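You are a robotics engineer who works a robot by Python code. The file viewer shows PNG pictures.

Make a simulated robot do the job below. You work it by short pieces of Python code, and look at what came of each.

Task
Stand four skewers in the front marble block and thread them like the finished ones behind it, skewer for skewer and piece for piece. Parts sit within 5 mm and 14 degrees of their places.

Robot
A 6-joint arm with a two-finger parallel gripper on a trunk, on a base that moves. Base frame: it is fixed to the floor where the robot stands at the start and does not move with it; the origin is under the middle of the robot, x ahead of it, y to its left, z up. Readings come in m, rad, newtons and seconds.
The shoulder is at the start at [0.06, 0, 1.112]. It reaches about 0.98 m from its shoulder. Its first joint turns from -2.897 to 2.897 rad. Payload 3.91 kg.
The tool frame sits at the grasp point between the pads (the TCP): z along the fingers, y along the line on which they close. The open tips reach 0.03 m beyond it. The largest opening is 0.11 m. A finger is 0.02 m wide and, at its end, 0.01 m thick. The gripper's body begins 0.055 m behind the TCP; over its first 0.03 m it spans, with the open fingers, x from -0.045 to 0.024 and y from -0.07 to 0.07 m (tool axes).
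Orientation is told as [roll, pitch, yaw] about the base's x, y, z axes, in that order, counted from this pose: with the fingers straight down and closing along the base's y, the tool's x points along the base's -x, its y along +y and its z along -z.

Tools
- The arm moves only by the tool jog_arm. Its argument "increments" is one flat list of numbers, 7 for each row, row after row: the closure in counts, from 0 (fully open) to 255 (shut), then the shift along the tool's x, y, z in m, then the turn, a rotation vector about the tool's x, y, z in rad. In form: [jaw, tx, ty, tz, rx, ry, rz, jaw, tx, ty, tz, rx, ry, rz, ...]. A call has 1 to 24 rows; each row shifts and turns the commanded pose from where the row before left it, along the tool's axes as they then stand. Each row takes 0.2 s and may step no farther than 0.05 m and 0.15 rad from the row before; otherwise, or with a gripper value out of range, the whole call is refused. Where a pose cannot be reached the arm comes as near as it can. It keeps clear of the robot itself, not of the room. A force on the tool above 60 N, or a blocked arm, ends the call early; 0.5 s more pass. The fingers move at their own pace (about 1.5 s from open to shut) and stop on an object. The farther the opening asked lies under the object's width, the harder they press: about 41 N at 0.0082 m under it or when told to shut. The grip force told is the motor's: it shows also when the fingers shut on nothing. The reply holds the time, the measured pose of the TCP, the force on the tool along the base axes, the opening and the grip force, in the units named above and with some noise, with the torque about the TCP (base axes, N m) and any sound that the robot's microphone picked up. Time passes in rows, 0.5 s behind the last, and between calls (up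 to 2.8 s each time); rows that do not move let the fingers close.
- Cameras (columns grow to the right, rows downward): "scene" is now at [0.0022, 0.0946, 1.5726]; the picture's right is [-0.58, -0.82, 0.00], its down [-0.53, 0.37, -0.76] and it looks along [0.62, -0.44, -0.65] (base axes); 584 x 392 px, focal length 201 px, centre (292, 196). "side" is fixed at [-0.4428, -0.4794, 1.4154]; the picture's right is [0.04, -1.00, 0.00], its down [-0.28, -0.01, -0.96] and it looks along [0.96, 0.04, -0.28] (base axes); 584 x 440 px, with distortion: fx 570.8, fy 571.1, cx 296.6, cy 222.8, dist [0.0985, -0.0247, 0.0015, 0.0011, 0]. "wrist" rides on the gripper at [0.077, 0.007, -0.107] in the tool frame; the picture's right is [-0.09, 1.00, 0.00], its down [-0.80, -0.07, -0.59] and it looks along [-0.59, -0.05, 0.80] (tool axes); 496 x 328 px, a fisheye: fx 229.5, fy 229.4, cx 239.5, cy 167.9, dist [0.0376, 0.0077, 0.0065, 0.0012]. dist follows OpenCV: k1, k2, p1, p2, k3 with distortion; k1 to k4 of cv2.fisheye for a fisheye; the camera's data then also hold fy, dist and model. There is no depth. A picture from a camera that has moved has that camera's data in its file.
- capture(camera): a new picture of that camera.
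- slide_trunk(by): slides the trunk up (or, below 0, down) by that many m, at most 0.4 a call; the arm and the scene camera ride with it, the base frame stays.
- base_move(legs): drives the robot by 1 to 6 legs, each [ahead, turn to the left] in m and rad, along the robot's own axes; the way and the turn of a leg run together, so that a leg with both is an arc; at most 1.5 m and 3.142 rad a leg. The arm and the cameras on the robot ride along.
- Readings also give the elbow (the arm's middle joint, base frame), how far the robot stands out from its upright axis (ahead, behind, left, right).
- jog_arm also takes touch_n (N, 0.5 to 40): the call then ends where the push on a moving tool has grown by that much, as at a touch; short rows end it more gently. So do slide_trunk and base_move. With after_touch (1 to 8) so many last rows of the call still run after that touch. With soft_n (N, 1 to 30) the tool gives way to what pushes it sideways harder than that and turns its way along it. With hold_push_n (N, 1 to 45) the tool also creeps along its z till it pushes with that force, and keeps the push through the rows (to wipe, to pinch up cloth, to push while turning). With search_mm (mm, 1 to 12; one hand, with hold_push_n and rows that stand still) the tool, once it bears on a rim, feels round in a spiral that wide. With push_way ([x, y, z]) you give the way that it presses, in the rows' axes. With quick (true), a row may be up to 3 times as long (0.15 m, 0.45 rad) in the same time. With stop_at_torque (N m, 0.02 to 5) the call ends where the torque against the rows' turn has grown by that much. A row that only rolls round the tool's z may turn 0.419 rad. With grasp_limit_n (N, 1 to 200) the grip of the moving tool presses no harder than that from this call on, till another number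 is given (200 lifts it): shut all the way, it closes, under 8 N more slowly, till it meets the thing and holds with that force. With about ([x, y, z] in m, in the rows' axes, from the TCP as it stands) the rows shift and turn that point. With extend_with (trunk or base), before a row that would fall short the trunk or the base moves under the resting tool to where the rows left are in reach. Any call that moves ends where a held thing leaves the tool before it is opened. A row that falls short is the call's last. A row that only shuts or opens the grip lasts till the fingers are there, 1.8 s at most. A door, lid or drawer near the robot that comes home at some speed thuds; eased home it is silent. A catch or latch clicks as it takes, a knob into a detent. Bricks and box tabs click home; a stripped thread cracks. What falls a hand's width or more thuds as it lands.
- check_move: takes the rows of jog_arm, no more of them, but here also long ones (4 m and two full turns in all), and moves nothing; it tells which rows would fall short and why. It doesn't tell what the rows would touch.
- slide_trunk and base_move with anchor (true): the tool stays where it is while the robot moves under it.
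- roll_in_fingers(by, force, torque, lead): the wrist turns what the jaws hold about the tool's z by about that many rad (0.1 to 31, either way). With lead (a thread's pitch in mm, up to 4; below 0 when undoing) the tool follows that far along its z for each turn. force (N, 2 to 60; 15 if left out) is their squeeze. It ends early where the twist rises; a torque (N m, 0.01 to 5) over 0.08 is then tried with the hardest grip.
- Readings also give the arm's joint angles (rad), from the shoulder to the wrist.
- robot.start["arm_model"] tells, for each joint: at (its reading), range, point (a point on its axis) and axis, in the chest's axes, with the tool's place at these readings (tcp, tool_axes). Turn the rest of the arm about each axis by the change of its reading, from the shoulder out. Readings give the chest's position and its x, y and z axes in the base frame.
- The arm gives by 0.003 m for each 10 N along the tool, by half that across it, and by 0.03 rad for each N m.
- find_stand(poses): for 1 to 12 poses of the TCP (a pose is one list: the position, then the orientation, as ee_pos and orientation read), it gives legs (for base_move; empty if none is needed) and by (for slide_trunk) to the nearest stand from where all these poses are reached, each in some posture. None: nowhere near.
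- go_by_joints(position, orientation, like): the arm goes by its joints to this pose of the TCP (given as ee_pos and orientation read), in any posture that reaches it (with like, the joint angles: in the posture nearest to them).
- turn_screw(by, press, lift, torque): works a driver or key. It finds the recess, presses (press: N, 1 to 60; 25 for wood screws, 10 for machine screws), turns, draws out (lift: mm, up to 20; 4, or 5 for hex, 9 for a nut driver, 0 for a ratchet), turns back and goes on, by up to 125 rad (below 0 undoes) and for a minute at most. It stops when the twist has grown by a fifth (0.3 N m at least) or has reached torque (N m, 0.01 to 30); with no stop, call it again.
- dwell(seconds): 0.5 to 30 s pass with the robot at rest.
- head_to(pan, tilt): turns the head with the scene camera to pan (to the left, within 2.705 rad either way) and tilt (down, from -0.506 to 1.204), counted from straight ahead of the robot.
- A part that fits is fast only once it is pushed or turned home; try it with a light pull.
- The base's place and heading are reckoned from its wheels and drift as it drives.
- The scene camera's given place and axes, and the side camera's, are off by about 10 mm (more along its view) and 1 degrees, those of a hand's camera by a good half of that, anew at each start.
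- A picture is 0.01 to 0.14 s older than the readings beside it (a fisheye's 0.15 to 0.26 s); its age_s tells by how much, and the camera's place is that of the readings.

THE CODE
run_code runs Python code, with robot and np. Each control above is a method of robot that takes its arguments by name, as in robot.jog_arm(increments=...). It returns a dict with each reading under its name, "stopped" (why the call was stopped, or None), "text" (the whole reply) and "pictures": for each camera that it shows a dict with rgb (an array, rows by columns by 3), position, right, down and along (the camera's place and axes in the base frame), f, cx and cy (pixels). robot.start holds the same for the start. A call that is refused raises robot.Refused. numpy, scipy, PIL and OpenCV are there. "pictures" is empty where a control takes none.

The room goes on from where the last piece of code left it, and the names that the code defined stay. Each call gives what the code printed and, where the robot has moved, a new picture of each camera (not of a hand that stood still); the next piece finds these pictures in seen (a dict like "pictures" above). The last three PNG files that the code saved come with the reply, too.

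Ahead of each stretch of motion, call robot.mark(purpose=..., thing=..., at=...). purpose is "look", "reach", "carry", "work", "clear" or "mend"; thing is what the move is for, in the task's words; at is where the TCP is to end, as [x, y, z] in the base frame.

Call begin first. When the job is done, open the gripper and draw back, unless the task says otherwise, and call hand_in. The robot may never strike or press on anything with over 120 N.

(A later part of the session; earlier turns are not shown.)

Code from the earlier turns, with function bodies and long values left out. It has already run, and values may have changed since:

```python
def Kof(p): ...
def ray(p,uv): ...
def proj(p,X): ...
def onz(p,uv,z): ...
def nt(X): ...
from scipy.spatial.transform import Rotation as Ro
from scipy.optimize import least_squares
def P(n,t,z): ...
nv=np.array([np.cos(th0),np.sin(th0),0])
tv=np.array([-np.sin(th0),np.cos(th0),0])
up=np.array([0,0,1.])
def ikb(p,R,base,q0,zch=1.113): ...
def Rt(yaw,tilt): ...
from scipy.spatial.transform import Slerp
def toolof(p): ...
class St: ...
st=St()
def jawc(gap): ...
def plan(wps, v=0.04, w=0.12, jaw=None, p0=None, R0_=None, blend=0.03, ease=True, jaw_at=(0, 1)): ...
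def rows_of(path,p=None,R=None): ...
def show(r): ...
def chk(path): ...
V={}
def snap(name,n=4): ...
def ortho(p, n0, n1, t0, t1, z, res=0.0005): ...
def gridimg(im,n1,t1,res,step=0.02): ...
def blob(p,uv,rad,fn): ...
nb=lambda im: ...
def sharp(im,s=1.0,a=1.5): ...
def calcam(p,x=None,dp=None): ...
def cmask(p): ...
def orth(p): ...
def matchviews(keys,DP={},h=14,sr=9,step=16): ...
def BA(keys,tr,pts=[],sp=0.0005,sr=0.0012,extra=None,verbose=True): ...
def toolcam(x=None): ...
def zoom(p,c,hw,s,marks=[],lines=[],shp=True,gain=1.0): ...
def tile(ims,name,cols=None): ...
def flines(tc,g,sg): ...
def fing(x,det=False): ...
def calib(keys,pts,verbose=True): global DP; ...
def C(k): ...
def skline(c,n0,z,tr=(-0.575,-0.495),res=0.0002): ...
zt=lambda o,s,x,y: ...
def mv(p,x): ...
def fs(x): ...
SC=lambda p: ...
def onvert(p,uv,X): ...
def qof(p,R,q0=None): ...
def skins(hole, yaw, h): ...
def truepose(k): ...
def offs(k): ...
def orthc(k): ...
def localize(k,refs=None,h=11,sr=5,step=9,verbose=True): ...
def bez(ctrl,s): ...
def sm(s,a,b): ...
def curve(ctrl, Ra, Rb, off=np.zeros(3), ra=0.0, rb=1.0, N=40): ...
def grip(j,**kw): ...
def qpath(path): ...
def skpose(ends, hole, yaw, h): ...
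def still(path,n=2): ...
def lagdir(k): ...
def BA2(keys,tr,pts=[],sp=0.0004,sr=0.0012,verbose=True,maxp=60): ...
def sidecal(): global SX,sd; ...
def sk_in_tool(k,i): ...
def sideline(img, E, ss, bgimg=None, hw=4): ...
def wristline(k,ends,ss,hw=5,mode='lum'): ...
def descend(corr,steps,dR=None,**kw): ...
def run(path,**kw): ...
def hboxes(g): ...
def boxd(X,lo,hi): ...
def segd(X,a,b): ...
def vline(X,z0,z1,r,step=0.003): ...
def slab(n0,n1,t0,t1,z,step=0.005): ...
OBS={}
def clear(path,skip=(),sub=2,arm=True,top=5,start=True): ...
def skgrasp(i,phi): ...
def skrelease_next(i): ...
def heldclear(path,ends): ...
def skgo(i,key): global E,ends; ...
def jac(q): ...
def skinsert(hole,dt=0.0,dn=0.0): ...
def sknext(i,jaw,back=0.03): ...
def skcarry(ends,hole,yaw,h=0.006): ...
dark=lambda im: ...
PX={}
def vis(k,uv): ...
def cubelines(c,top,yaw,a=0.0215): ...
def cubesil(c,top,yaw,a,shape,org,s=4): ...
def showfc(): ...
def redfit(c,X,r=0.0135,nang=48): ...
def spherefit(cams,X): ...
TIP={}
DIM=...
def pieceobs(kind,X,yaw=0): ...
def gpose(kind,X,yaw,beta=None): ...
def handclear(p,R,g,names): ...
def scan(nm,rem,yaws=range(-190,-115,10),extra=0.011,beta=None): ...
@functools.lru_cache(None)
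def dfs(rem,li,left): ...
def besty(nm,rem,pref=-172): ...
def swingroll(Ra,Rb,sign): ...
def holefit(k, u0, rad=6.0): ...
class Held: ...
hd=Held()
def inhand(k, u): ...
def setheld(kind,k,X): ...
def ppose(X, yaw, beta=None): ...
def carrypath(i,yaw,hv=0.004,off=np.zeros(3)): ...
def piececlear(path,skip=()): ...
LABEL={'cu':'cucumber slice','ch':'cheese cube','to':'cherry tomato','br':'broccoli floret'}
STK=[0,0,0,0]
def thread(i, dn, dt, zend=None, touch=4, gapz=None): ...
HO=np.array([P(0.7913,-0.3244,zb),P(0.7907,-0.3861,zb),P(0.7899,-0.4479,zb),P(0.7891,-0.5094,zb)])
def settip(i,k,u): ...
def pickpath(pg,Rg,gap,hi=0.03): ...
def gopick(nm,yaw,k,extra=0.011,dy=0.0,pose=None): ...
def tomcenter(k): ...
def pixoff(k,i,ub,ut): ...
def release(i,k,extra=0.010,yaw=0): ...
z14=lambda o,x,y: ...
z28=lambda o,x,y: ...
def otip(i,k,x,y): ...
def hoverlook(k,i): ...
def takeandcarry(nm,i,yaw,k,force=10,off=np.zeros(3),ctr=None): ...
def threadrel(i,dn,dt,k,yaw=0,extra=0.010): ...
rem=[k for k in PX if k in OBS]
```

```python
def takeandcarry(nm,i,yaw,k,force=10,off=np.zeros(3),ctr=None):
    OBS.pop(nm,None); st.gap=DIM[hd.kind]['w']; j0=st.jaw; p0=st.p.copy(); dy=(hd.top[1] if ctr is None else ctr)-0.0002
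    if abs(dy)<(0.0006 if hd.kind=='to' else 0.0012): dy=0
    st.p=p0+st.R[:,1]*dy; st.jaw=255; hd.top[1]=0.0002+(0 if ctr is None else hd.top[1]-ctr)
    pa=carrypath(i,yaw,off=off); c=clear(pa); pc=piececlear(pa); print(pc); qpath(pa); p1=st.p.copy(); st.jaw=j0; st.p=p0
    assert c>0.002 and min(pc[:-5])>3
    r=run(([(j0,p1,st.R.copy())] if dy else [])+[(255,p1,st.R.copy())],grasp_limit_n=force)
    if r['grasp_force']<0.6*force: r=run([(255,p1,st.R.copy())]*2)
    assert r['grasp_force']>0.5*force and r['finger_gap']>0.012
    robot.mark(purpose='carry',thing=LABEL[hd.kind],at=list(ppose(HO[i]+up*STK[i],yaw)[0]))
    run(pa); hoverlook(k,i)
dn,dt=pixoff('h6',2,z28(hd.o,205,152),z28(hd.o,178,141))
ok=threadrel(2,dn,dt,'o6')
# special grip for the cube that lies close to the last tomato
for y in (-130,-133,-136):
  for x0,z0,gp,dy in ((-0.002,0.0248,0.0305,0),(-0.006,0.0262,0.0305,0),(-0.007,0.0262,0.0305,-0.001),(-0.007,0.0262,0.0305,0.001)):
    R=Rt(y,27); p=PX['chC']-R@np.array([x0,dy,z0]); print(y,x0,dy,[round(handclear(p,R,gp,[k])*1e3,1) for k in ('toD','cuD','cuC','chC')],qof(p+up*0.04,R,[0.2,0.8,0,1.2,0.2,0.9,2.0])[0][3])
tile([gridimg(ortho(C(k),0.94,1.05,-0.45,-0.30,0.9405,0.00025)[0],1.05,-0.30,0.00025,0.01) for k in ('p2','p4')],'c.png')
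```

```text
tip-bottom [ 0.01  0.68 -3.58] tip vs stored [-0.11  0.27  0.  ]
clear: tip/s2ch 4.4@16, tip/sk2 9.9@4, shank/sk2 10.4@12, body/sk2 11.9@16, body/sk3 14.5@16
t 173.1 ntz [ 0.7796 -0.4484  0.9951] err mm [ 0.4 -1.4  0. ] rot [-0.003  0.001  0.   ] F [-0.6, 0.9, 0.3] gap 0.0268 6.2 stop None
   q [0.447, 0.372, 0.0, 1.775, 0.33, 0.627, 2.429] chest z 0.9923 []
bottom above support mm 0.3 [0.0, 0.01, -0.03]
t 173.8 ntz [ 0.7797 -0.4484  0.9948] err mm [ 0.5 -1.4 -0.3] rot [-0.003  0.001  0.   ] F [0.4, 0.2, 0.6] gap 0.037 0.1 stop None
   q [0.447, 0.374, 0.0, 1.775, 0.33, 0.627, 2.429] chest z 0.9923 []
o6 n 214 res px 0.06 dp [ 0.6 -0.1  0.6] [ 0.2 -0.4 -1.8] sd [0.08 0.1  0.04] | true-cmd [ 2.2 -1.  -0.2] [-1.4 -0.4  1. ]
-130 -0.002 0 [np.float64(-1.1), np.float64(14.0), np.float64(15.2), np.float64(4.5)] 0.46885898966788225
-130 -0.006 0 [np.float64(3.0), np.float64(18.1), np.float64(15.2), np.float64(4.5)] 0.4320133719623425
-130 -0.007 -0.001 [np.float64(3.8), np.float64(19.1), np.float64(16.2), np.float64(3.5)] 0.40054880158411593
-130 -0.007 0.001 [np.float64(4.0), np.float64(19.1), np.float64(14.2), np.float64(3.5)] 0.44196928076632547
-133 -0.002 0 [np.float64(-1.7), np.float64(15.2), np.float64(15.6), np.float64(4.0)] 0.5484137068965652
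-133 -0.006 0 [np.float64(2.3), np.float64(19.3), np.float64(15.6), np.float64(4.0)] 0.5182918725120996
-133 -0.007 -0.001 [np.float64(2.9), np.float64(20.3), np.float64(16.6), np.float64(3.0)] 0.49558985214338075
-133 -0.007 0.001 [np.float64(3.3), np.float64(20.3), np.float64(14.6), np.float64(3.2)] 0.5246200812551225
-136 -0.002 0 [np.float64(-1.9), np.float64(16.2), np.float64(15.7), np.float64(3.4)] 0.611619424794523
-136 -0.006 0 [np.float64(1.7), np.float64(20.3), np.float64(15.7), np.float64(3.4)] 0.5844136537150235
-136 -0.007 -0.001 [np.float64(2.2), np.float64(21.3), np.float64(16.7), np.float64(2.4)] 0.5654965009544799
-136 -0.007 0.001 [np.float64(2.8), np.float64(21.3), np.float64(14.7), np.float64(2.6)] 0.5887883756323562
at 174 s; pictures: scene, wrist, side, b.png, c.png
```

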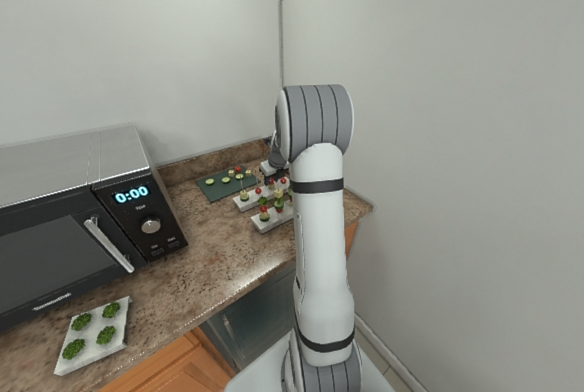

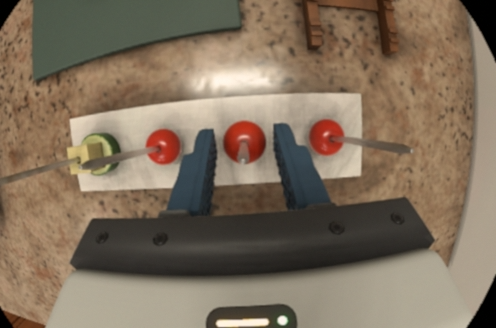

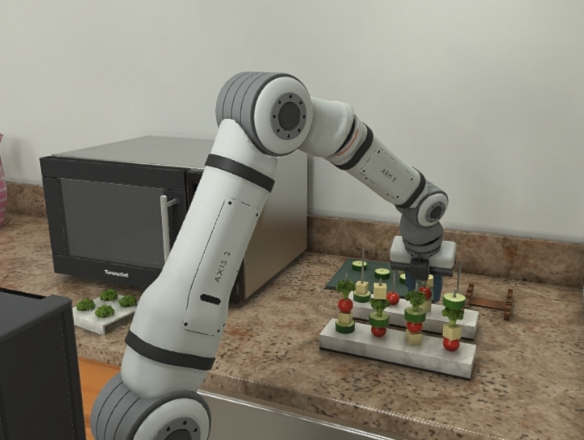

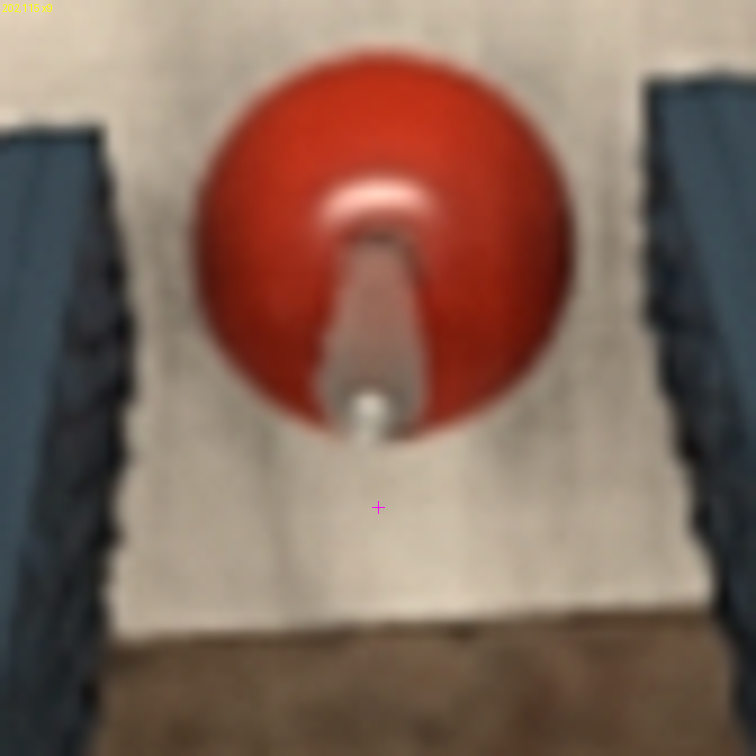

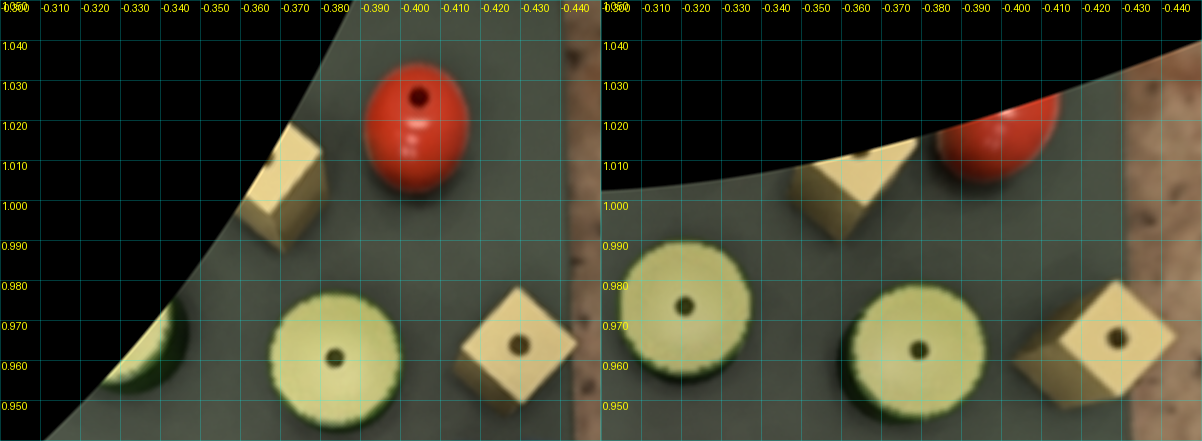

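```python
otip(2,'o6',368,417)
Rg=Rt(-131,27); pg=PX['chC']-Rg@np.array([-0.0065,0.0002,0.0285])
print([round(handclear(pg,Rg,0.030,[k])*1e3,1) for k in ('toD','cuD','cuC','chC')])
pa=pickpath(pg+up*0.014,Rg,0.030,hi=0.02); pa=pa[:-6]+[(pa[-1][0],pg+up*(0.014+d),Rg) for d in (0.008,0.002,0,0,0)]
c=clear(pa,top=6); Q=qpath(pa); assert c>0.002 and Q[:,2].min()>0.35
robot.mark(purpose='reach',thing='cheese cube',at=list(pg))
run(pa); snap('p7a',8); setheld('ch','p7a',PX['chC'])
p,R=truepose('p7a'); c=C('p7a'); Xc=p+R@hd.top; print(nt(Xc))
zoom(V['p7a'],(255,150),(70,55),7,marks=[proj(toolcam(),hd.top)[0]],gain=1.3).save('a.png')
```

```text
tip 2 lean [  3.15   0.11 108.7 ] change [0.64 2.37 0.  ]
[np.float64(4.2), np.float64(19.4), np.float64(15.4), np.float64(3.9)]
clear: tip/chC 4.3@16, tip/s2to 4.4@0, tip/toD 9.8@16, tip/s2ch 12.4@0, tip/sk2 12.6@3, shank/sk2 15.5@0
rows 19 min [0.2803 0.2933 0.4044 0.245  0.6562 1.9017 0.    ] max [0.4454 1.1041 1.7653 0.4451 1.4748 2.56   0.    ] maxstep [0.0242 0.1419 0.2174 0.0342 0.0974 0.094 ]
t 178.5 ntz [ 1.0101 -0.3727  0.9719] err mm [ 2.2 -1.7 -0.9] rot [-0.002 -0.001  0.007] F [0.7, -1.0, 0.0] gap 0.0353 0.2 stop None
   q [0.283, 1.11, 0.0, 0.506, 0.442, 1.353, 1.906] chest z 0.9923 []
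hole in hand [-8.23 -1.41 31.41] expected [-8.05 -1.55 31.5 ] r px 4.16
[[ 1.0128 -0.366   0.9407]]
at 179 s; pictures: scene, wrist, side, a.png
```

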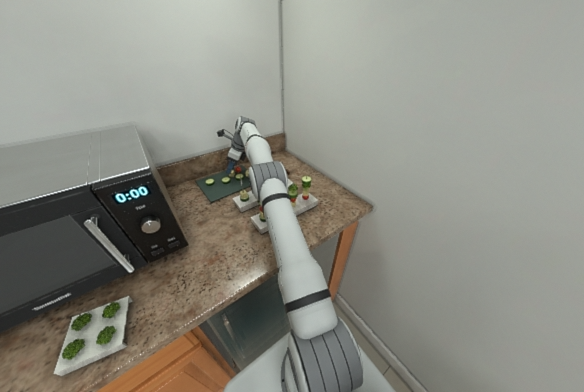

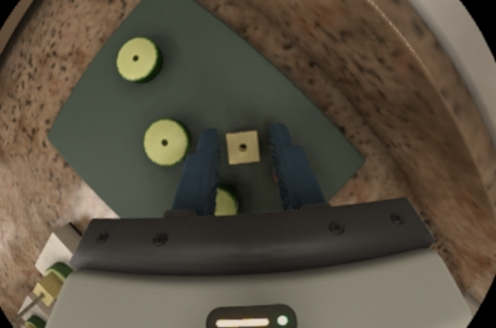

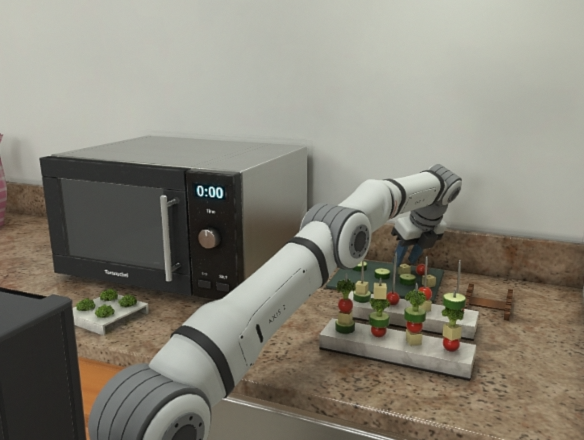

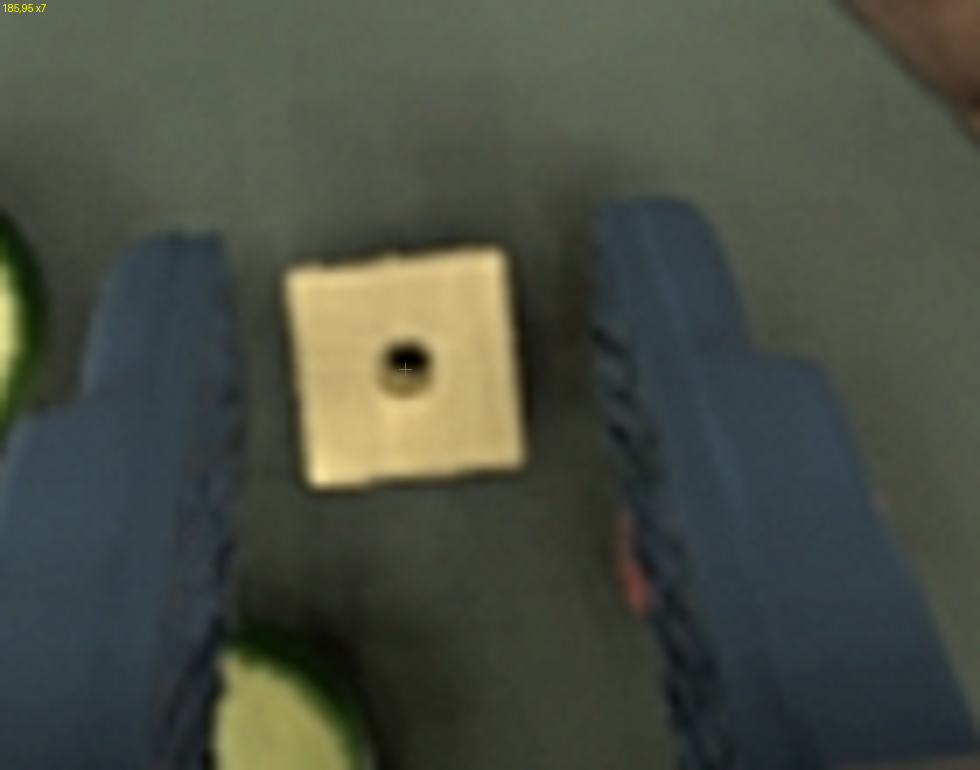

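```python
p1=st.p-st.R[:,1]*0.0016
pa=[(st.jaw,p1-up*d,st.R) for d in (0.002,0.005,0.009,0.012,0.0135,0.0135,0.0135)]
run(pa); snap('p7',8); setheld('ch','p7',PX['chC'])
zoom(V['p7'],(255,150),(70,55),7,marks=[proj(toolcam(),hd.top)[0]],gain=1.3).save('a.png')
def plan(wps,v=0.04,w=0.12,jaw=None,p0=None,R0_=None,ease=True,jaw_at=(0,1)):
    ps=[st.p if p0 is None else p0]+[np.array(a[0],float) for a in wps]; Rs=[st.R if R0_ is None else R0_]+[a[1] for a in wps]
    L=[max(np.linalg.norm(ps[i+1]-ps[i])/v,Ro.from_matrix(Rs[i+1]@Rs[i].T).magnitude()/w,1e-6) for i in range(len(wps))]
    s=np.r_[0,np.cumsum(L)]; T=s[-1]; sl=Slerp(s,Ro.from_matrix(np.array(Rs))); PA=np.array(ps)
    n=int(np.ceil(T+(1.0 if ease and T>1 else 0))); wt=np.ones(n)
    if ease and n>2: wt[0]=wt[-1]=0.5
    ss=np.minimum(np.cumsum(wt)/wt.sum()*T,T); out=[]
    j1=st.jaw if jaw is None or abs(jaw-st.jaw)<7.5 else jaw   # one step, and none under 3 mm
    for k,x in enumerate(ss):
        out.append((j1 if (k+1)/n>jaw_at[0] else st.jaw,np.array([np.interp(x,s,PA[:,i]) for i in range(3)]),sl(x).as_matrix()))
    return out
```

```text
t 180.1 ntz [ 1.0082 -0.371   0.9583] err mm [ 1.5 -1.  -1. ] rot [-0.003  0.     0.004] F [0.1, 0.2, -1.1] gap 0.03 0.0 stop None
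   q [0.283, 1.086, 0.0, 0.593, 0.447, 1.295, 1.881] chest z 0.9923 []
hole in hand [-1.71  1.28 20.02] expected [-2.19  1.75 19.77] r px 4.57
at 180 s; pictures: scene, wrist, side, a.png
```

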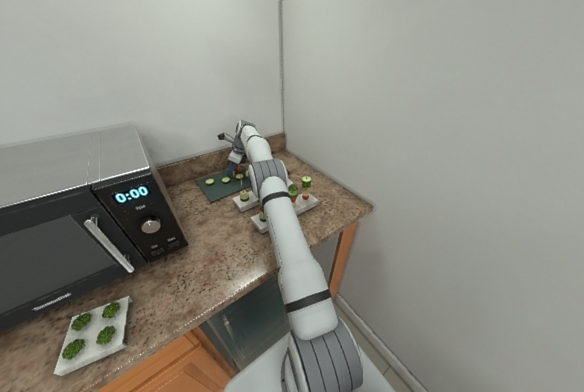

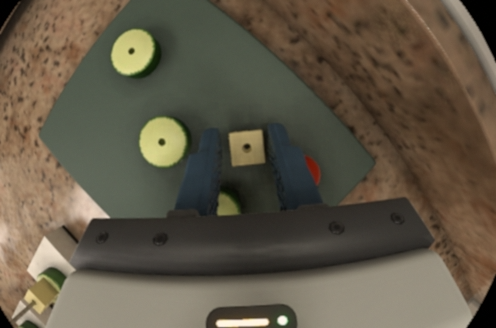

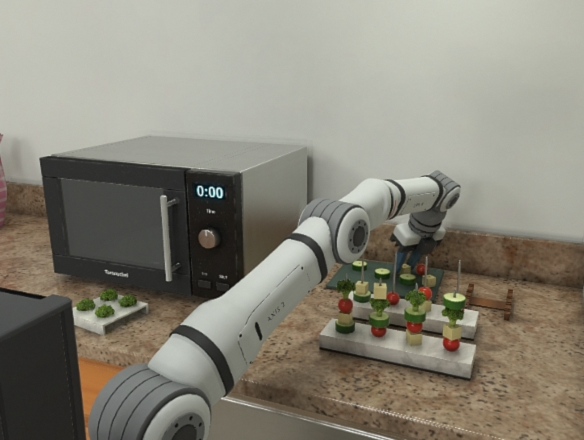

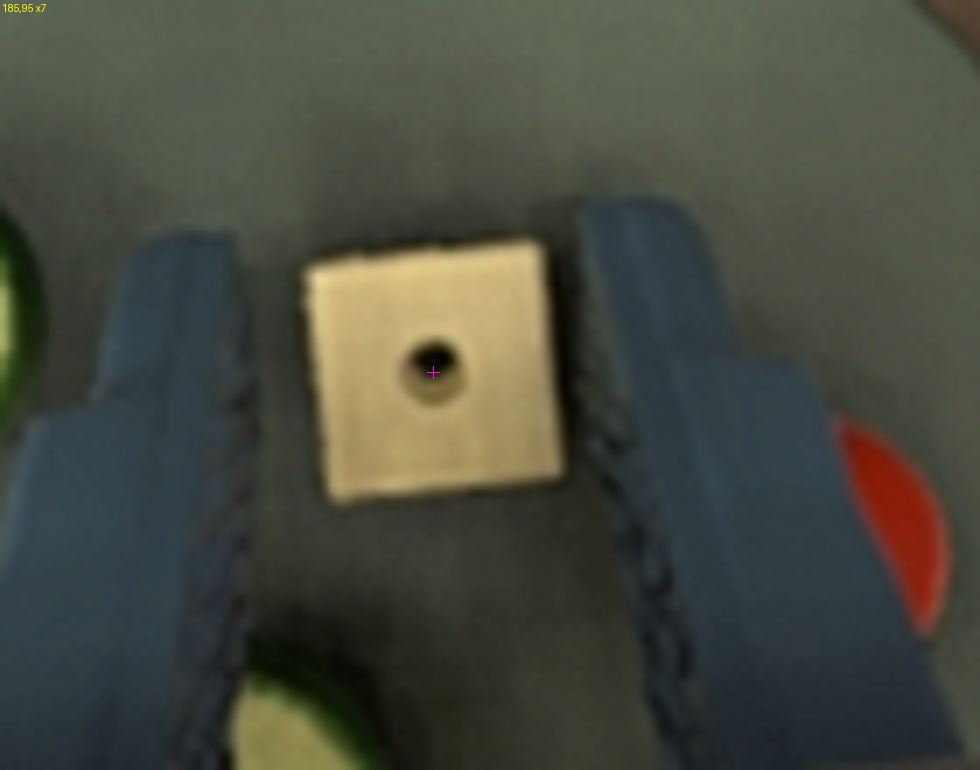

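```python
def carrypath(i,yaw,hv=0.004,off=np.zeros(3)):
    b=hd.top-hd.ax*hd.h; B0=st.p+st.R@b; B1=TIP[i]+up*hv+off; p1,R1=ppose(B1,yaw); zt_=B1[2]
    A=np.r_[B0[:2],0]; Bv=np.r_[B1[:2],0]; f=0.3 if B0@nv>1.0 else 0.1
    c=[B0,B0+up*0.06,A*(1-f)+Bv*f+up*(zt_+(0.01 if f<0.2 else -0.015)),A*0.3+Bv*0.7+up*(zt_+0.045),Bv+up*(zt_+0.04),B1+up*0.014]
    pa=plan(curve(c,st.R,R1,b,0.15,0.85),v=0.03,w=0.12)
    return pa+[(st.jaw,p1+up*d,R1) for d in (0.007,0.002,0,0,0)]
o=OBS.pop('chC'); j0=st.jaw; st.jaw=255; st.gap=0.0215
pa=carrypath(3,-128); clear(pa); print(piececlear(pa)); Q=qpath(pa); st.jaw=j0
p,R=ppose(HO[3]+up*STK[3],-128); print({k:round(handclear(p,R,0.032,[k])*1e3,1) for k in OBS if handclear(p,R,0.032,[k])<0.03})
if Q[:,2].min()>0.4: takeandcarry('chC',3,-128,'h7')
```

```text
clear: tip/toD 9.9@0, shank/toD 12.4@0, tip/sk3 13.9@15, tip/cuC 18.5@0, tip/cuD 22.2@0
[12, 23, 44, 61, 78, 94, 103, 81, 63, 50, 37, 27, 16, 9, 4, 2, 2, 2]
rows 18 min [0.2812 0.5603 0.593  0.4456 1.3097 1.4913 0.    ] max [0.6183 1.0687 1.2053 0.4768 1.4504 1.896  0.    ] maxstep [0.041  0.0576 0.0624 0.0038 0.0317 0.0547]
{'fin3': np.float64(16.2), 'sk3': np.float64(11.3), 's3to': np.float64(12.1), 's2ch': np.float64(29.6), 's2to': np.float64(23.5)}
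clear: tip/toD 9.9@0, shank/toD 12.4@0, tip/sk3 14.5@15, tip/cuC 18.5@0, tip/cuD 22.2@0
[13, 24, 44, 61, 78, 94, 102, 81, 62, 50, 37, 27, 16, 9, 4, 2, 2, 2]
rows 18 min [0.2812 0.5636 0.593  0.4455 1.3097 1.4923 0.    ] max [0.6184 1.0688 1.2    0.4766 1.4523 1.8961 0.    ] maxstep [0.041  0.0572 0.0622 0.0037 0.032  0.0546]
t 181.3 ntz [ 1.0073 -0.3712  0.9588] err mm [ 0.6 -1.2 -0.5] rot [-0.004  0.001  0.004] F [0.2, 0.7, -0.4] gap 0.0205 10.2 stop None
   q [0.281, 1.086, 0.0, 0.593, 0.447, 1.295, 1.883] chest z 0.9923 []
t 185.0 ntz [ 0.7898 -0.5142  1.0912] err mm [ 1.9 -0.3 -0.4] rot [ 0.    -0.004 -0.002] F [0.4, 0.1, -0.3] gap 0.0205 9.8 stop None
   q [0.621, 0.571, 0.0, 1.194, 0.48, 1.389, 1.491] chest z 0.9923 []
h7 n 664 res px 0.08 dp [ 1.4 -0.9 -1.4] [ 4.2  0.4 -0.9] sd [0.08 0.07 0.05] | true-cmd [ 1.8 -0.7 -0.7] [ 4.3 -2.4 -1.1]
hole moved in hand [-0.53 -0.16 -0.27] r 4.81
bottom - tip (mm) [ 1.38 -0.89  3.32] axis [-0.0024 -0.0043  1.    ]
in the x28 crop: top [222. 204.] bottom [226. 129.] tip [164. 130.] rod [163. 114.]
at 185 s; pictures: scene, wrist, side, a.png
```

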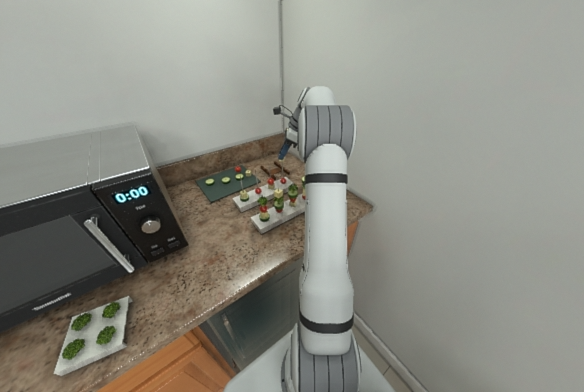

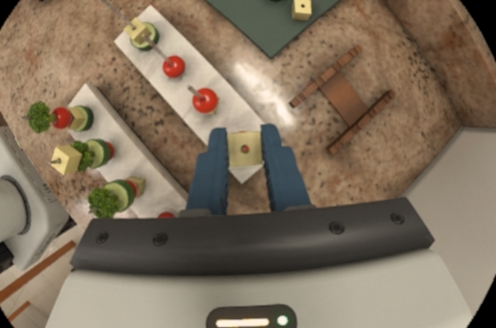

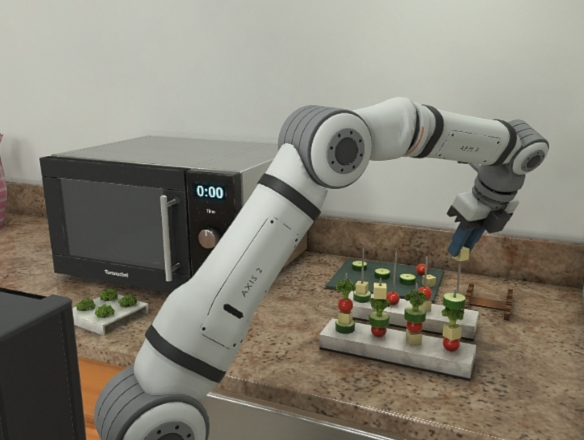

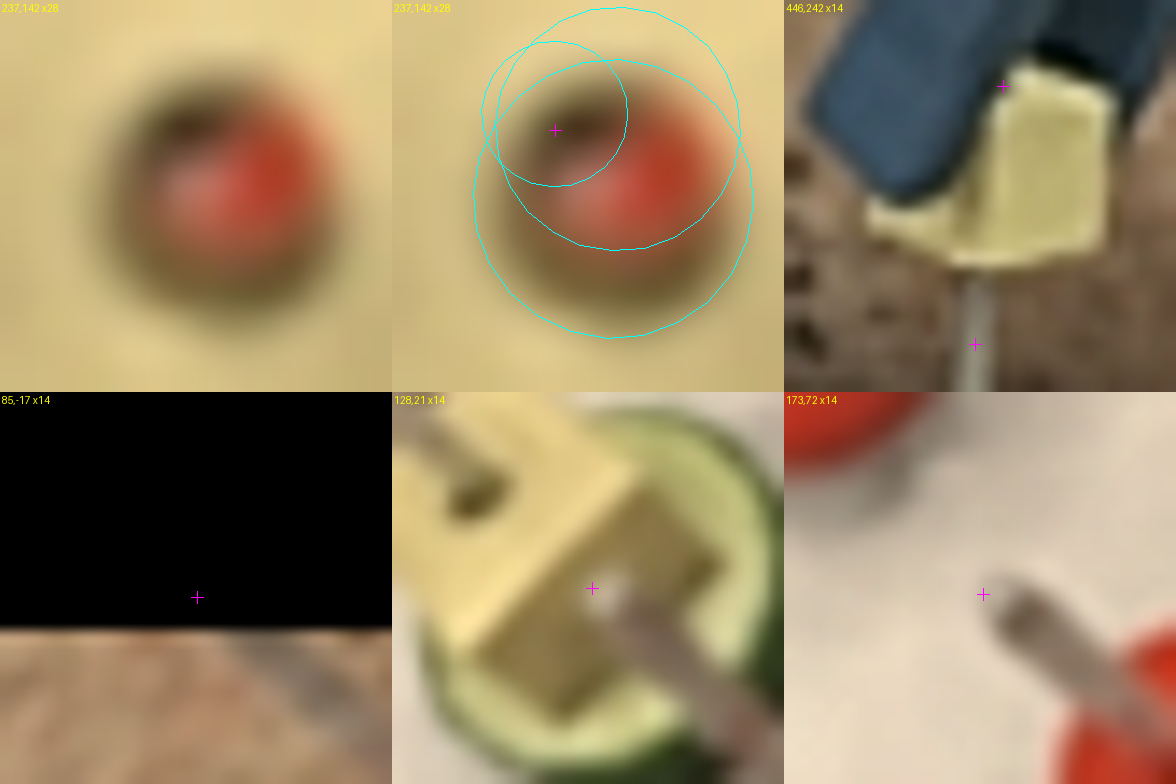

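```python
dn,dt=pixoff('h7',3,z28(hd.o,225,137),z28(hd.o,178,117))
if threadrel(3,dn,dt,'o7',yaw=52):
    rem=[k for k in PX if k in OBS]; print(rem,scan('cuC',rem))
    gopick('cuC',-150,'p8')
```

```text
tip-bottom [-0.73  1.02 -3.32] tip vs stored [0.5 0.  0. ]
clear: shank/sk3 7.3@13, tip/sk3 7.3@10, tip/s3to 10.5@15, carrier/sk3 12.3@14, body/fin3 16.5@15
t 189.9 ntz [ 0.7855 -0.5155  1.0015] err mm [ 1.9 -1.4 -3. ] rot [ 0.001 -0.003 -0.001] F [-0.9, 0.1, 0.3] gap 0.0205 9.6 stop None
   q [0.627, 0.613, 0.0, 1.363, 0.508, 1.206, 1.382] chest z 0.9923 []
bottom above support mm -2.0 [-0.01, -0.01, 0.01]
t 190.8 ntz [ 0.7854 -0.5159  1.0011] err mm [ 1.8 -1.7 -3.4] rot [ 0.001 -0.003 -0.001] F [0.3, -0.8, -0.9] gap 0.0313 0.0 stop None
   q [0.628, 0.613, 0.0, 1.363, 0.508, 1.206, 1.382] chest z 0.9923 []
o7 n 299 res px 0.08 dp [ 1.4 -0.7  0.2] [1.2 1.1 0.3] sd [0.06 0.07 0.06] | true-cmd [ 1.9 -1.6 -1.4] [ 4.2 -2.5 -1. ]
['cuB', 'cuC', 'cuD', 'chA', 'toD'] [12, 9, 8, 9, 12, 17, 23, 27]
clear: tip/s3ch 3.6@0, tip/cuC 5.3@15, shank/cuC 12.1@17, shank/cuD 12.2@17, shank/sk3 12.3@0, tip/sk3 12.3@0, tip/counter 13.3@17
rows 20 min [0.2026 0.563  1.0738 0.351  0.8957 1.4011 0.    ] max [0.6269 0.8028 1.3501 0.4985 1.373  2.2306 0.    ] maxstep [0.0506 0.0336 0.0609 0.0214 0.0636 0.0944]
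t 194.8 ntz [ 0.9693 -0.3273  0.9516] err mm [ 2.  -1.6 -1.8] rot [-0.003 -0.002  0.002] F [0.7, 0.1, -0.4] gap 0.0464 0.0 stop None
   q [0.206, 0.808, 0.0, 1.141, 0.382, 0.902, 2.182] chest z 0.9923 []
hole in hand [-0.27 -0.53 19.28] expected [-0.63  0.28 19.11] r px 4.17
at 195 s; pictures: scene, wrist, side, b.png, a.png
```

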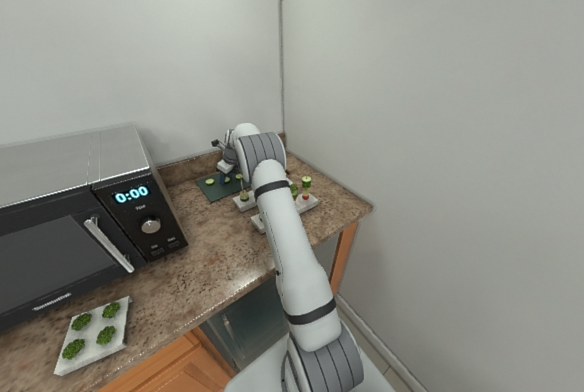

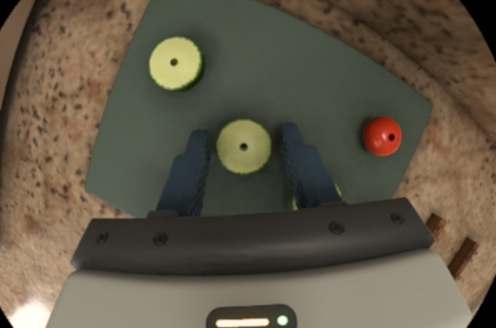

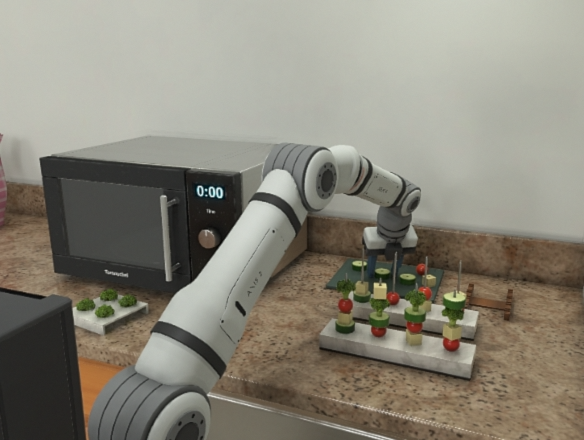

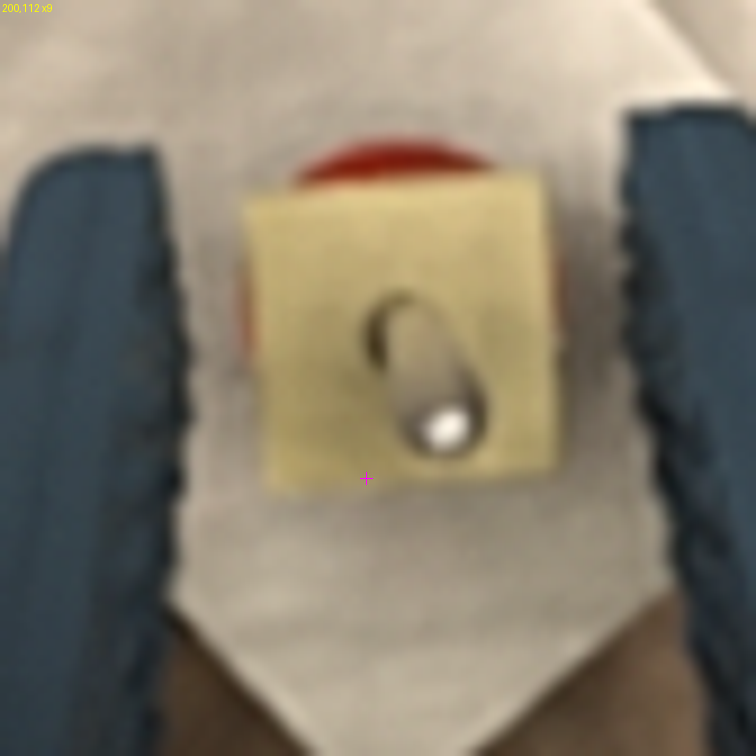

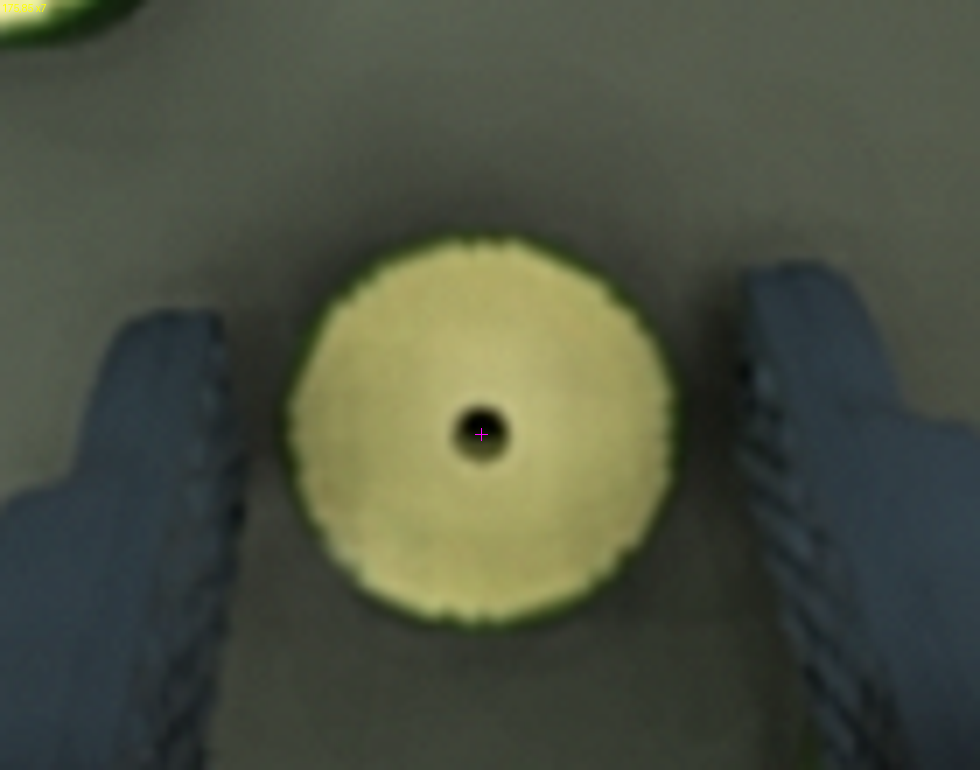

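```python
otip(3,'o7',444,428)
st.p=st.p+P(0.0014,-0.001,-0.001)
takeandcarry('cuC',1,-180,'h8')
```

```text
tip 3 lean [  3.49  -0.55 108.7 ] change [-0.14 -1.76  0.  ]
clear: tip/sk1 16.6@13, shank/cuD 17.9@0, tip/cuD 19.0@0, tip/counter 19.6@0, tip/cuB 27.9@0
[26, 37, 59, 82, 104, 98, 76, 54, 37, 28, 16, 9, 4, 2, 2, 2]
rows 16 min [0.204  0.2415 1.1091 0.1925 0.7986 2.2003 0.    ] max [0.3313 0.7952 1.694  0.3727 1.004  2.6934 0.    ] maxstep [0.0254 0.0717 0.0936 0.0248 0.0502 0.0687]
t 196.3 ntz [ 0.9691 -0.3273  0.9513] err mm [ 0.4 -0.6 -1.1] rot [-0.002 -0.001  0.003] F [-0.6, -0.2, 0.2] gap 0.0341 10.5 stop None
   q [0.206, 0.808, 0.0, 1.143, 0.38, 0.902, 2.182] chest z 0.9923 []
t 199.6 ntz [ 0.7879 -0.3891  1.0841] err mm [ 0.1 -0.5 -0.8] rot [-0.001 -0.     0.003] F [-0.3, 0.4, 0.4] gap 0.0341 10.2 stop None
   q [0.337, 0.25, 0.0, 1.695, 0.215, 0.799, 2.649] chest z 0.9923 []
h8 n 390 res px 0.06 dp [-0.4 -0.7 -0.9] [ 1.3 -1.2 -0.8] sd [0.12 0.12 0.06] | true-cmd [-0.1 -0.9 -1. ] [ 1.  -1.2  5. ]
hole moved in hand [ 0.42 -0.04  0.19] r 4.49
bottom - tip (mm) [ 0.37 -0.8   3.06] axis [-0.0012 -0.001   1.    ]
in the x28 crop: top [220. 203.] bottom [223. 134.] tip [192. 139.] rod [187. 118.]
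at 200 s; pictures: scene, wrist, side, a.png
```

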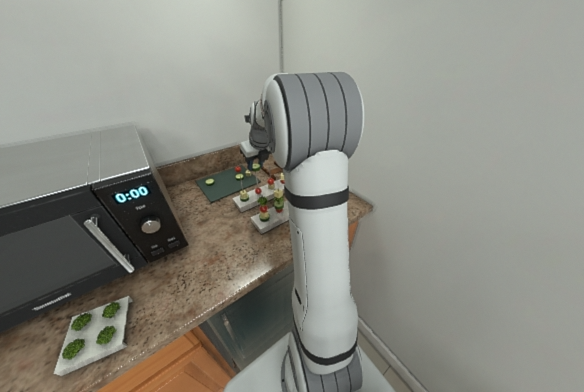

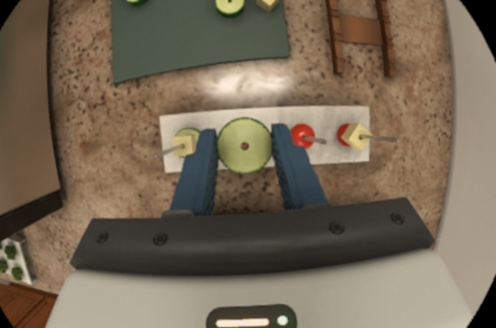

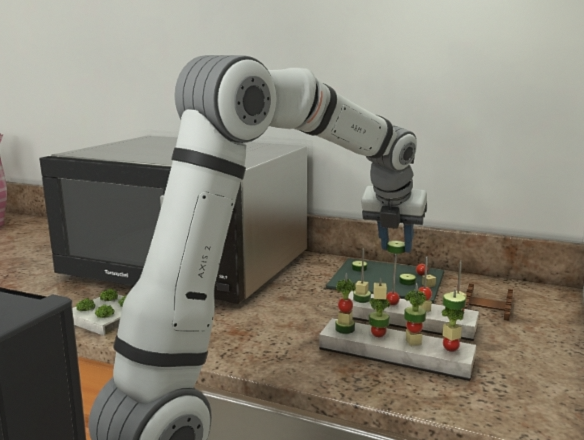

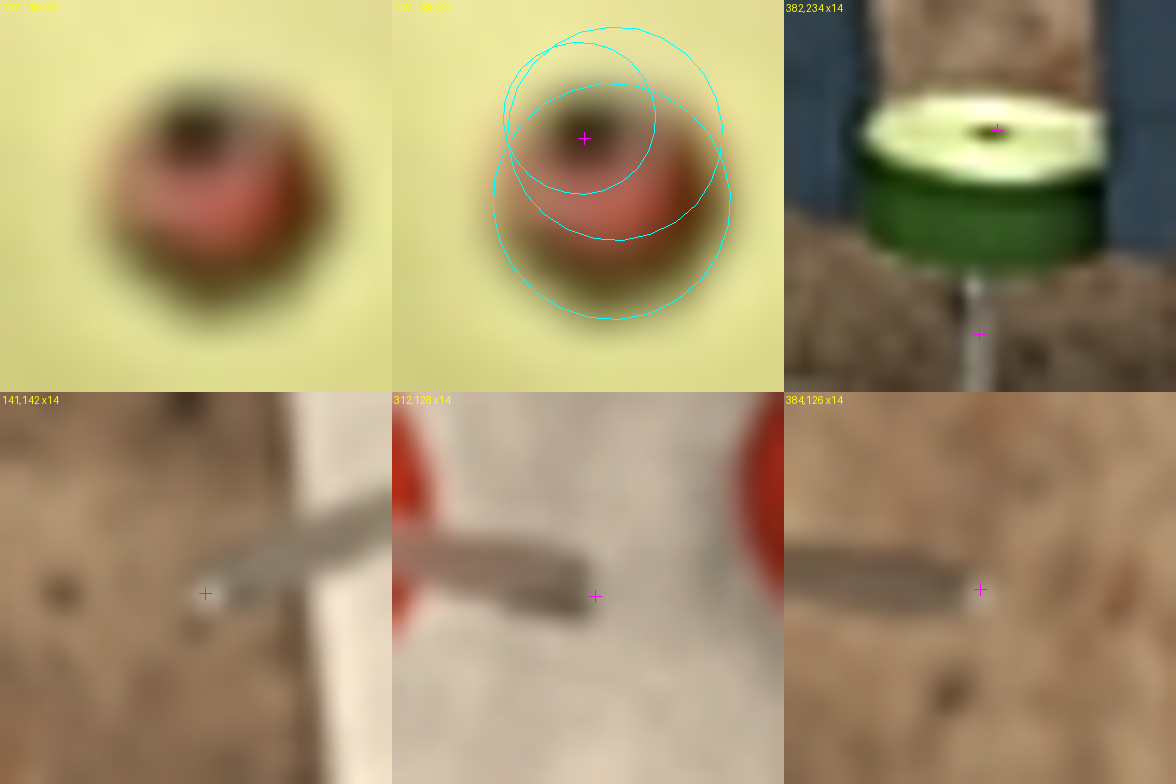

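```python
def relocate(nm,k,ref,refX):
    # place of a tomato in view k, tied to a piece of known place in the same view
    c=C(k); pts=redfit(c,PX[nm],0.0133,72); d=ray(c,pts); o=c['position']
    s=least_squares(lambda x:(np.linalg.norm(np.cross(d,np.r_[x,PX[nm][2]]-o),axis=1)-0.0135)*1e3,PX[nm][:2],loss='cauchy',f_scale=0.3,x_scale=0.001)
    u,_=holefit(k,proj(c,refX)[0]); e=onz(c,u,refX[2])[0]-refX
    print(nm,'moved',np.round(nt(np.r_[s.x-PX[nm][:2],0])[0]*1e3,1),'ref err',np.round(nt(e)[0]*1e3,1)); return np.r_[s.x,PX[nm][2]]-e
X=relocate('toD','p8','cuC',PX['cuC']+up*0.0074)
if np.linalg.norm(X-PX['toD'])<0.004: PX['toD']=(X+PX['toD'])/2; OBS['toD']=pieceobs('to',PX['toD'])
if threadrel(1,-0.0002,0.0007,'o8'):
    gopick('toD',-176,'p9')
    Xc,dd,n=tomcenter('p9'); a=(hd.top-Xc)/np.linalg.norm(hd.top-Xc); print(Xc*1e3,dd,n,'axis err',np.round(a-hd.ax,3))
```

```text
toD moved [-0.3  1.5  0. ] ref err [-0.1  0.9  0. ]
clear: tip/s1to 9.6@15, body/sk1 11.4@15, body/sk0 12.3@15, body/sk2 13.2@15, tip/sk1 13.7@4
t 204.5 ntz [ 0.7818 -0.3865  0.9985] err mm [-0.8 -1.3  0.5] rot [-0.001 -0.     0.005] F [0.2, -0.3, 0.4] gap 0.0341 10.5 stop None
   q [0.333, 0.318, 0.0, 1.848, 0.278, 0.585, 2.571] chest z 0.9923 []
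bottom above support mm 1.9 [-0.02, -0.01, -0.01]
t 205.3 ntz [ 0.7818 -0.3863  0.9983] err mm [-0.8 -1.1  0.3] rot [-0.001 -0.     0.005] F [0.3, 0.1, 0.7] gap 0.0451 0.0 stop None
   q [0.333, 0.318, 0.0, 1.848, 0.278, 0.583, 2.571] chest z 0.9923 []
o8 n 219 res px 0.07 dp [-0.3 -1.6 -0.5] [ 1.6 -0.5 -1.2] sd [0.08 0.11 0.06] | true-cmd [ 0.6 -0.2  0. ] [ 0.2 -1.7  5.5]
clear: tip/s1cu 4.1@0, tip/toD 5.3@15, shank/toD 11.6@16, tip/counter 14.0@16, tip/s2to 17.4@0, tip/s0ch 17.8@0, body/sk1 18.0@0
rows 19 min [0.247  0.2419 0.7791 0.1671 0.6181 2.5991 0.    ] max [0.3301 0.956  1.8317 0.2595 1.0564 2.7398 0.    ] maxstep [0.0136 0.0938 0.1259 0.0241 0.0785 0.0326]
t 209.2 ntz [ 1.0146 -0.405   0.9544] err mm [-0.4 -0.6  0.2] rot [-0.001 -0.003  0.002] F [-0.4, -0.2, 0.8] gap 0.0375 0.1 stop None
   q [0.251, 0.955, 0.0, 0.857, 0.187, 0.922, 2.705] chest z 0.9923 []
hole in hand [ 4.76  1.07 14.17] expected [ 3.13  0.4  13.41] r px 4.26
[-0.2947  1.0688 25.224 ] -0.003046196888485758 72 axis err [-0.009  0.    -0.004]
at 209 s; pictures: scene, wrist, side, b.png, a.png
```

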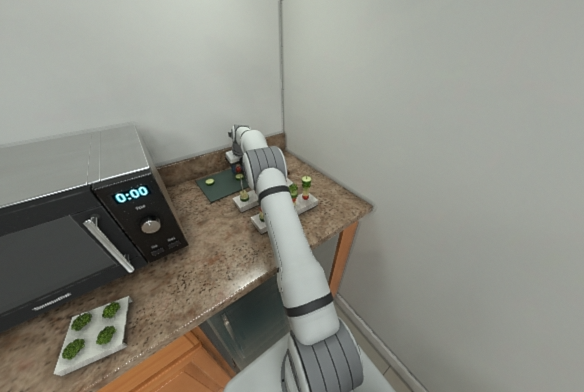

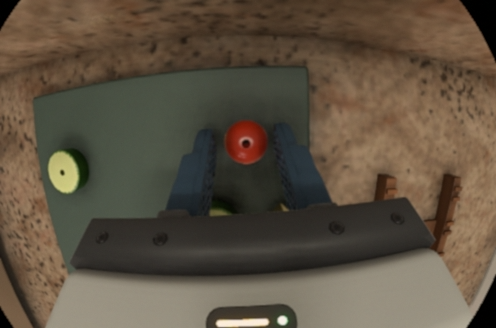

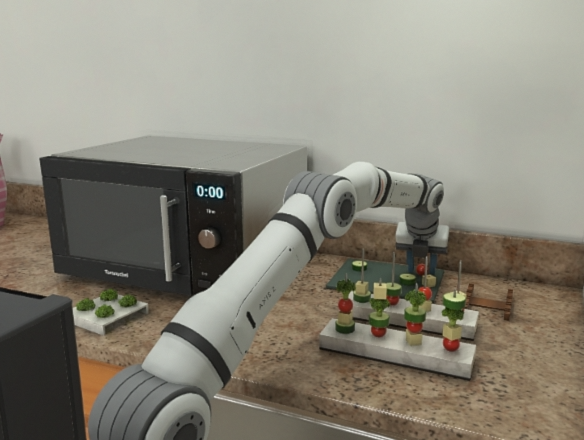

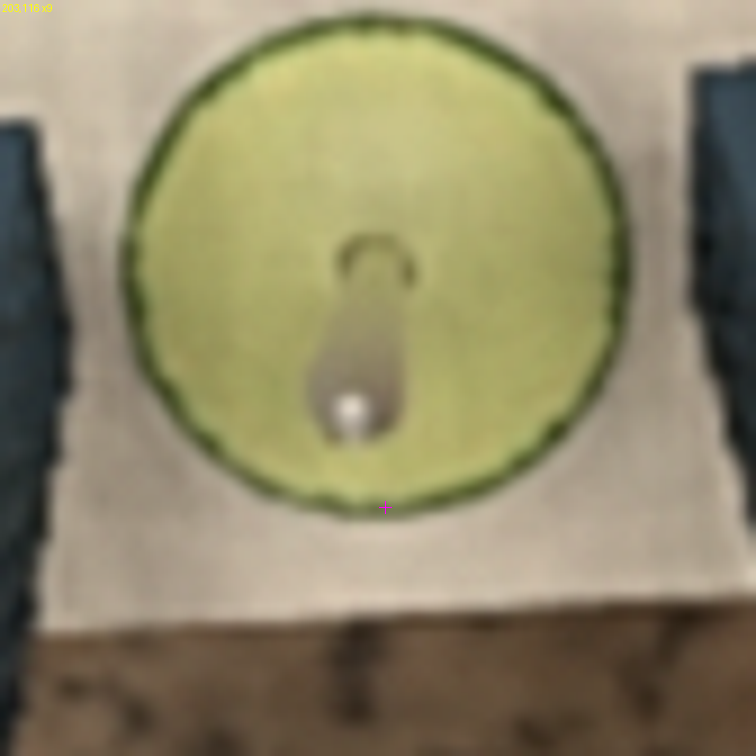

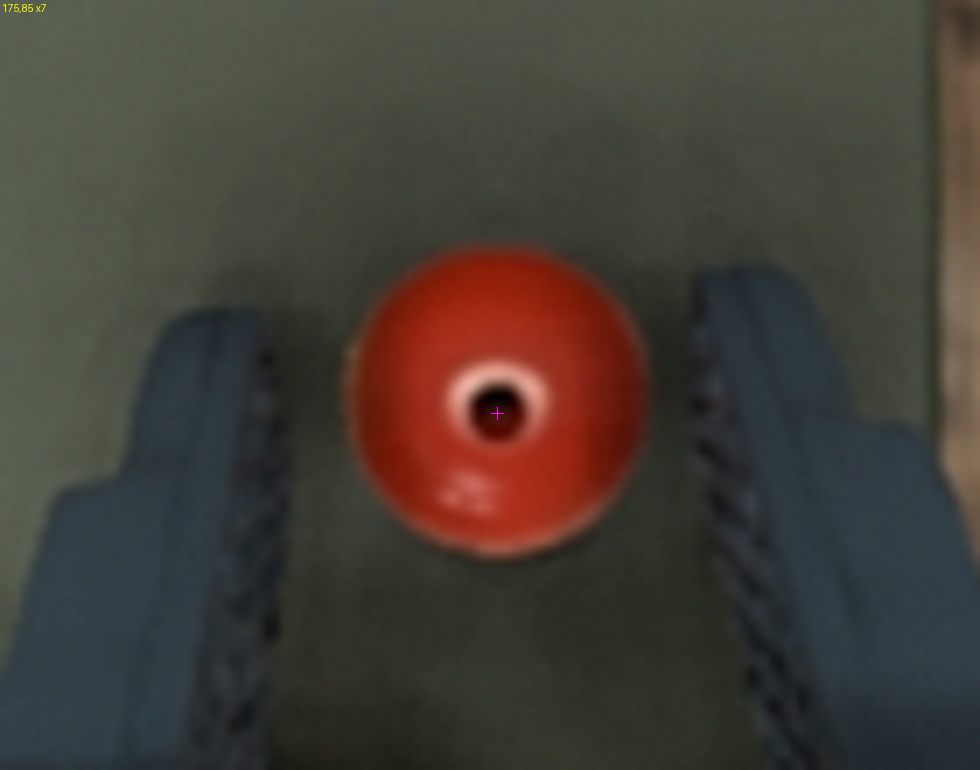

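```python
otip(1,'o8',351,413)
takeandcarry('toD',0,-180,'h9',off=0.0005*tv-0.0003*nv)
```

```text
tip 1 lean [  3.5   1.  108.7] change [-1.42  3.74  0.  ]
clear: tip/sk0 14.3@14, tip/counter 21.4@0, shank/chA 30.1@0, shank/cuD 30.2@0, tip/cuD 30.5@0
[34, 34, 49, 66, 86, 105, 99, 79, 57, 38, 27, 16, 9, 4, 2, 2, 2]
rows 17 min [0.206  0.1764 0.8443 0.1375 0.7593 2.7179 0.    ] max [0.248  0.9425 1.7742 0.1788 0.9693 2.8314 0.    ] maxstep [0.0066 0.0806 0.1034 0.0059 0.0351 0.0161]
t 210.7 ntz [ 1.0156 -0.4051  0.9547] err mm [0.5 0.1 0.5] rot [-0.001 -0.002  0.002] F [0.7, 0.2, 0.3] gap 0.0263 10.7 stop None
   q [0.251, 0.955, 0.0, 0.859, 0.187, 0.923, 2.705] chest z 0.9923 []
t 214.2 ntz [ 0.7801 -0.3242  1.0867] err mm [-1.1 -0.9 -0.9] rot [ 0.001 -0.    -0.001] F [-0.2, 0.3, -0.4] gap 0.0263 10.7 stop None
   q [0.211, 0.183, 0.0, 1.775, 0.152, 0.759, 2.813] chest z 0.9923 []
h9 n 403 res px 0.06 dp [ 1.3 -0.5 -0.1] [ 2.1 -0.6 -1.2] sd [0.11 0.11 0.09] | true-cmd [-0.  -0.3  0.2] [ 3.7 -2.5  0.4]
centre moved in hand [ 0.06 -0.07  0.03]
bottom - tip (mm) [-0.18  0.35  4.22] axis [-0.0025 -0.0037  1.    ]
in the x28 crop: top [210. 199.] bottom [217. 101.] tip [232.  79.] rod [236.  52.]
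at 214 s; pictures: scene, wrist, side, a.png
```

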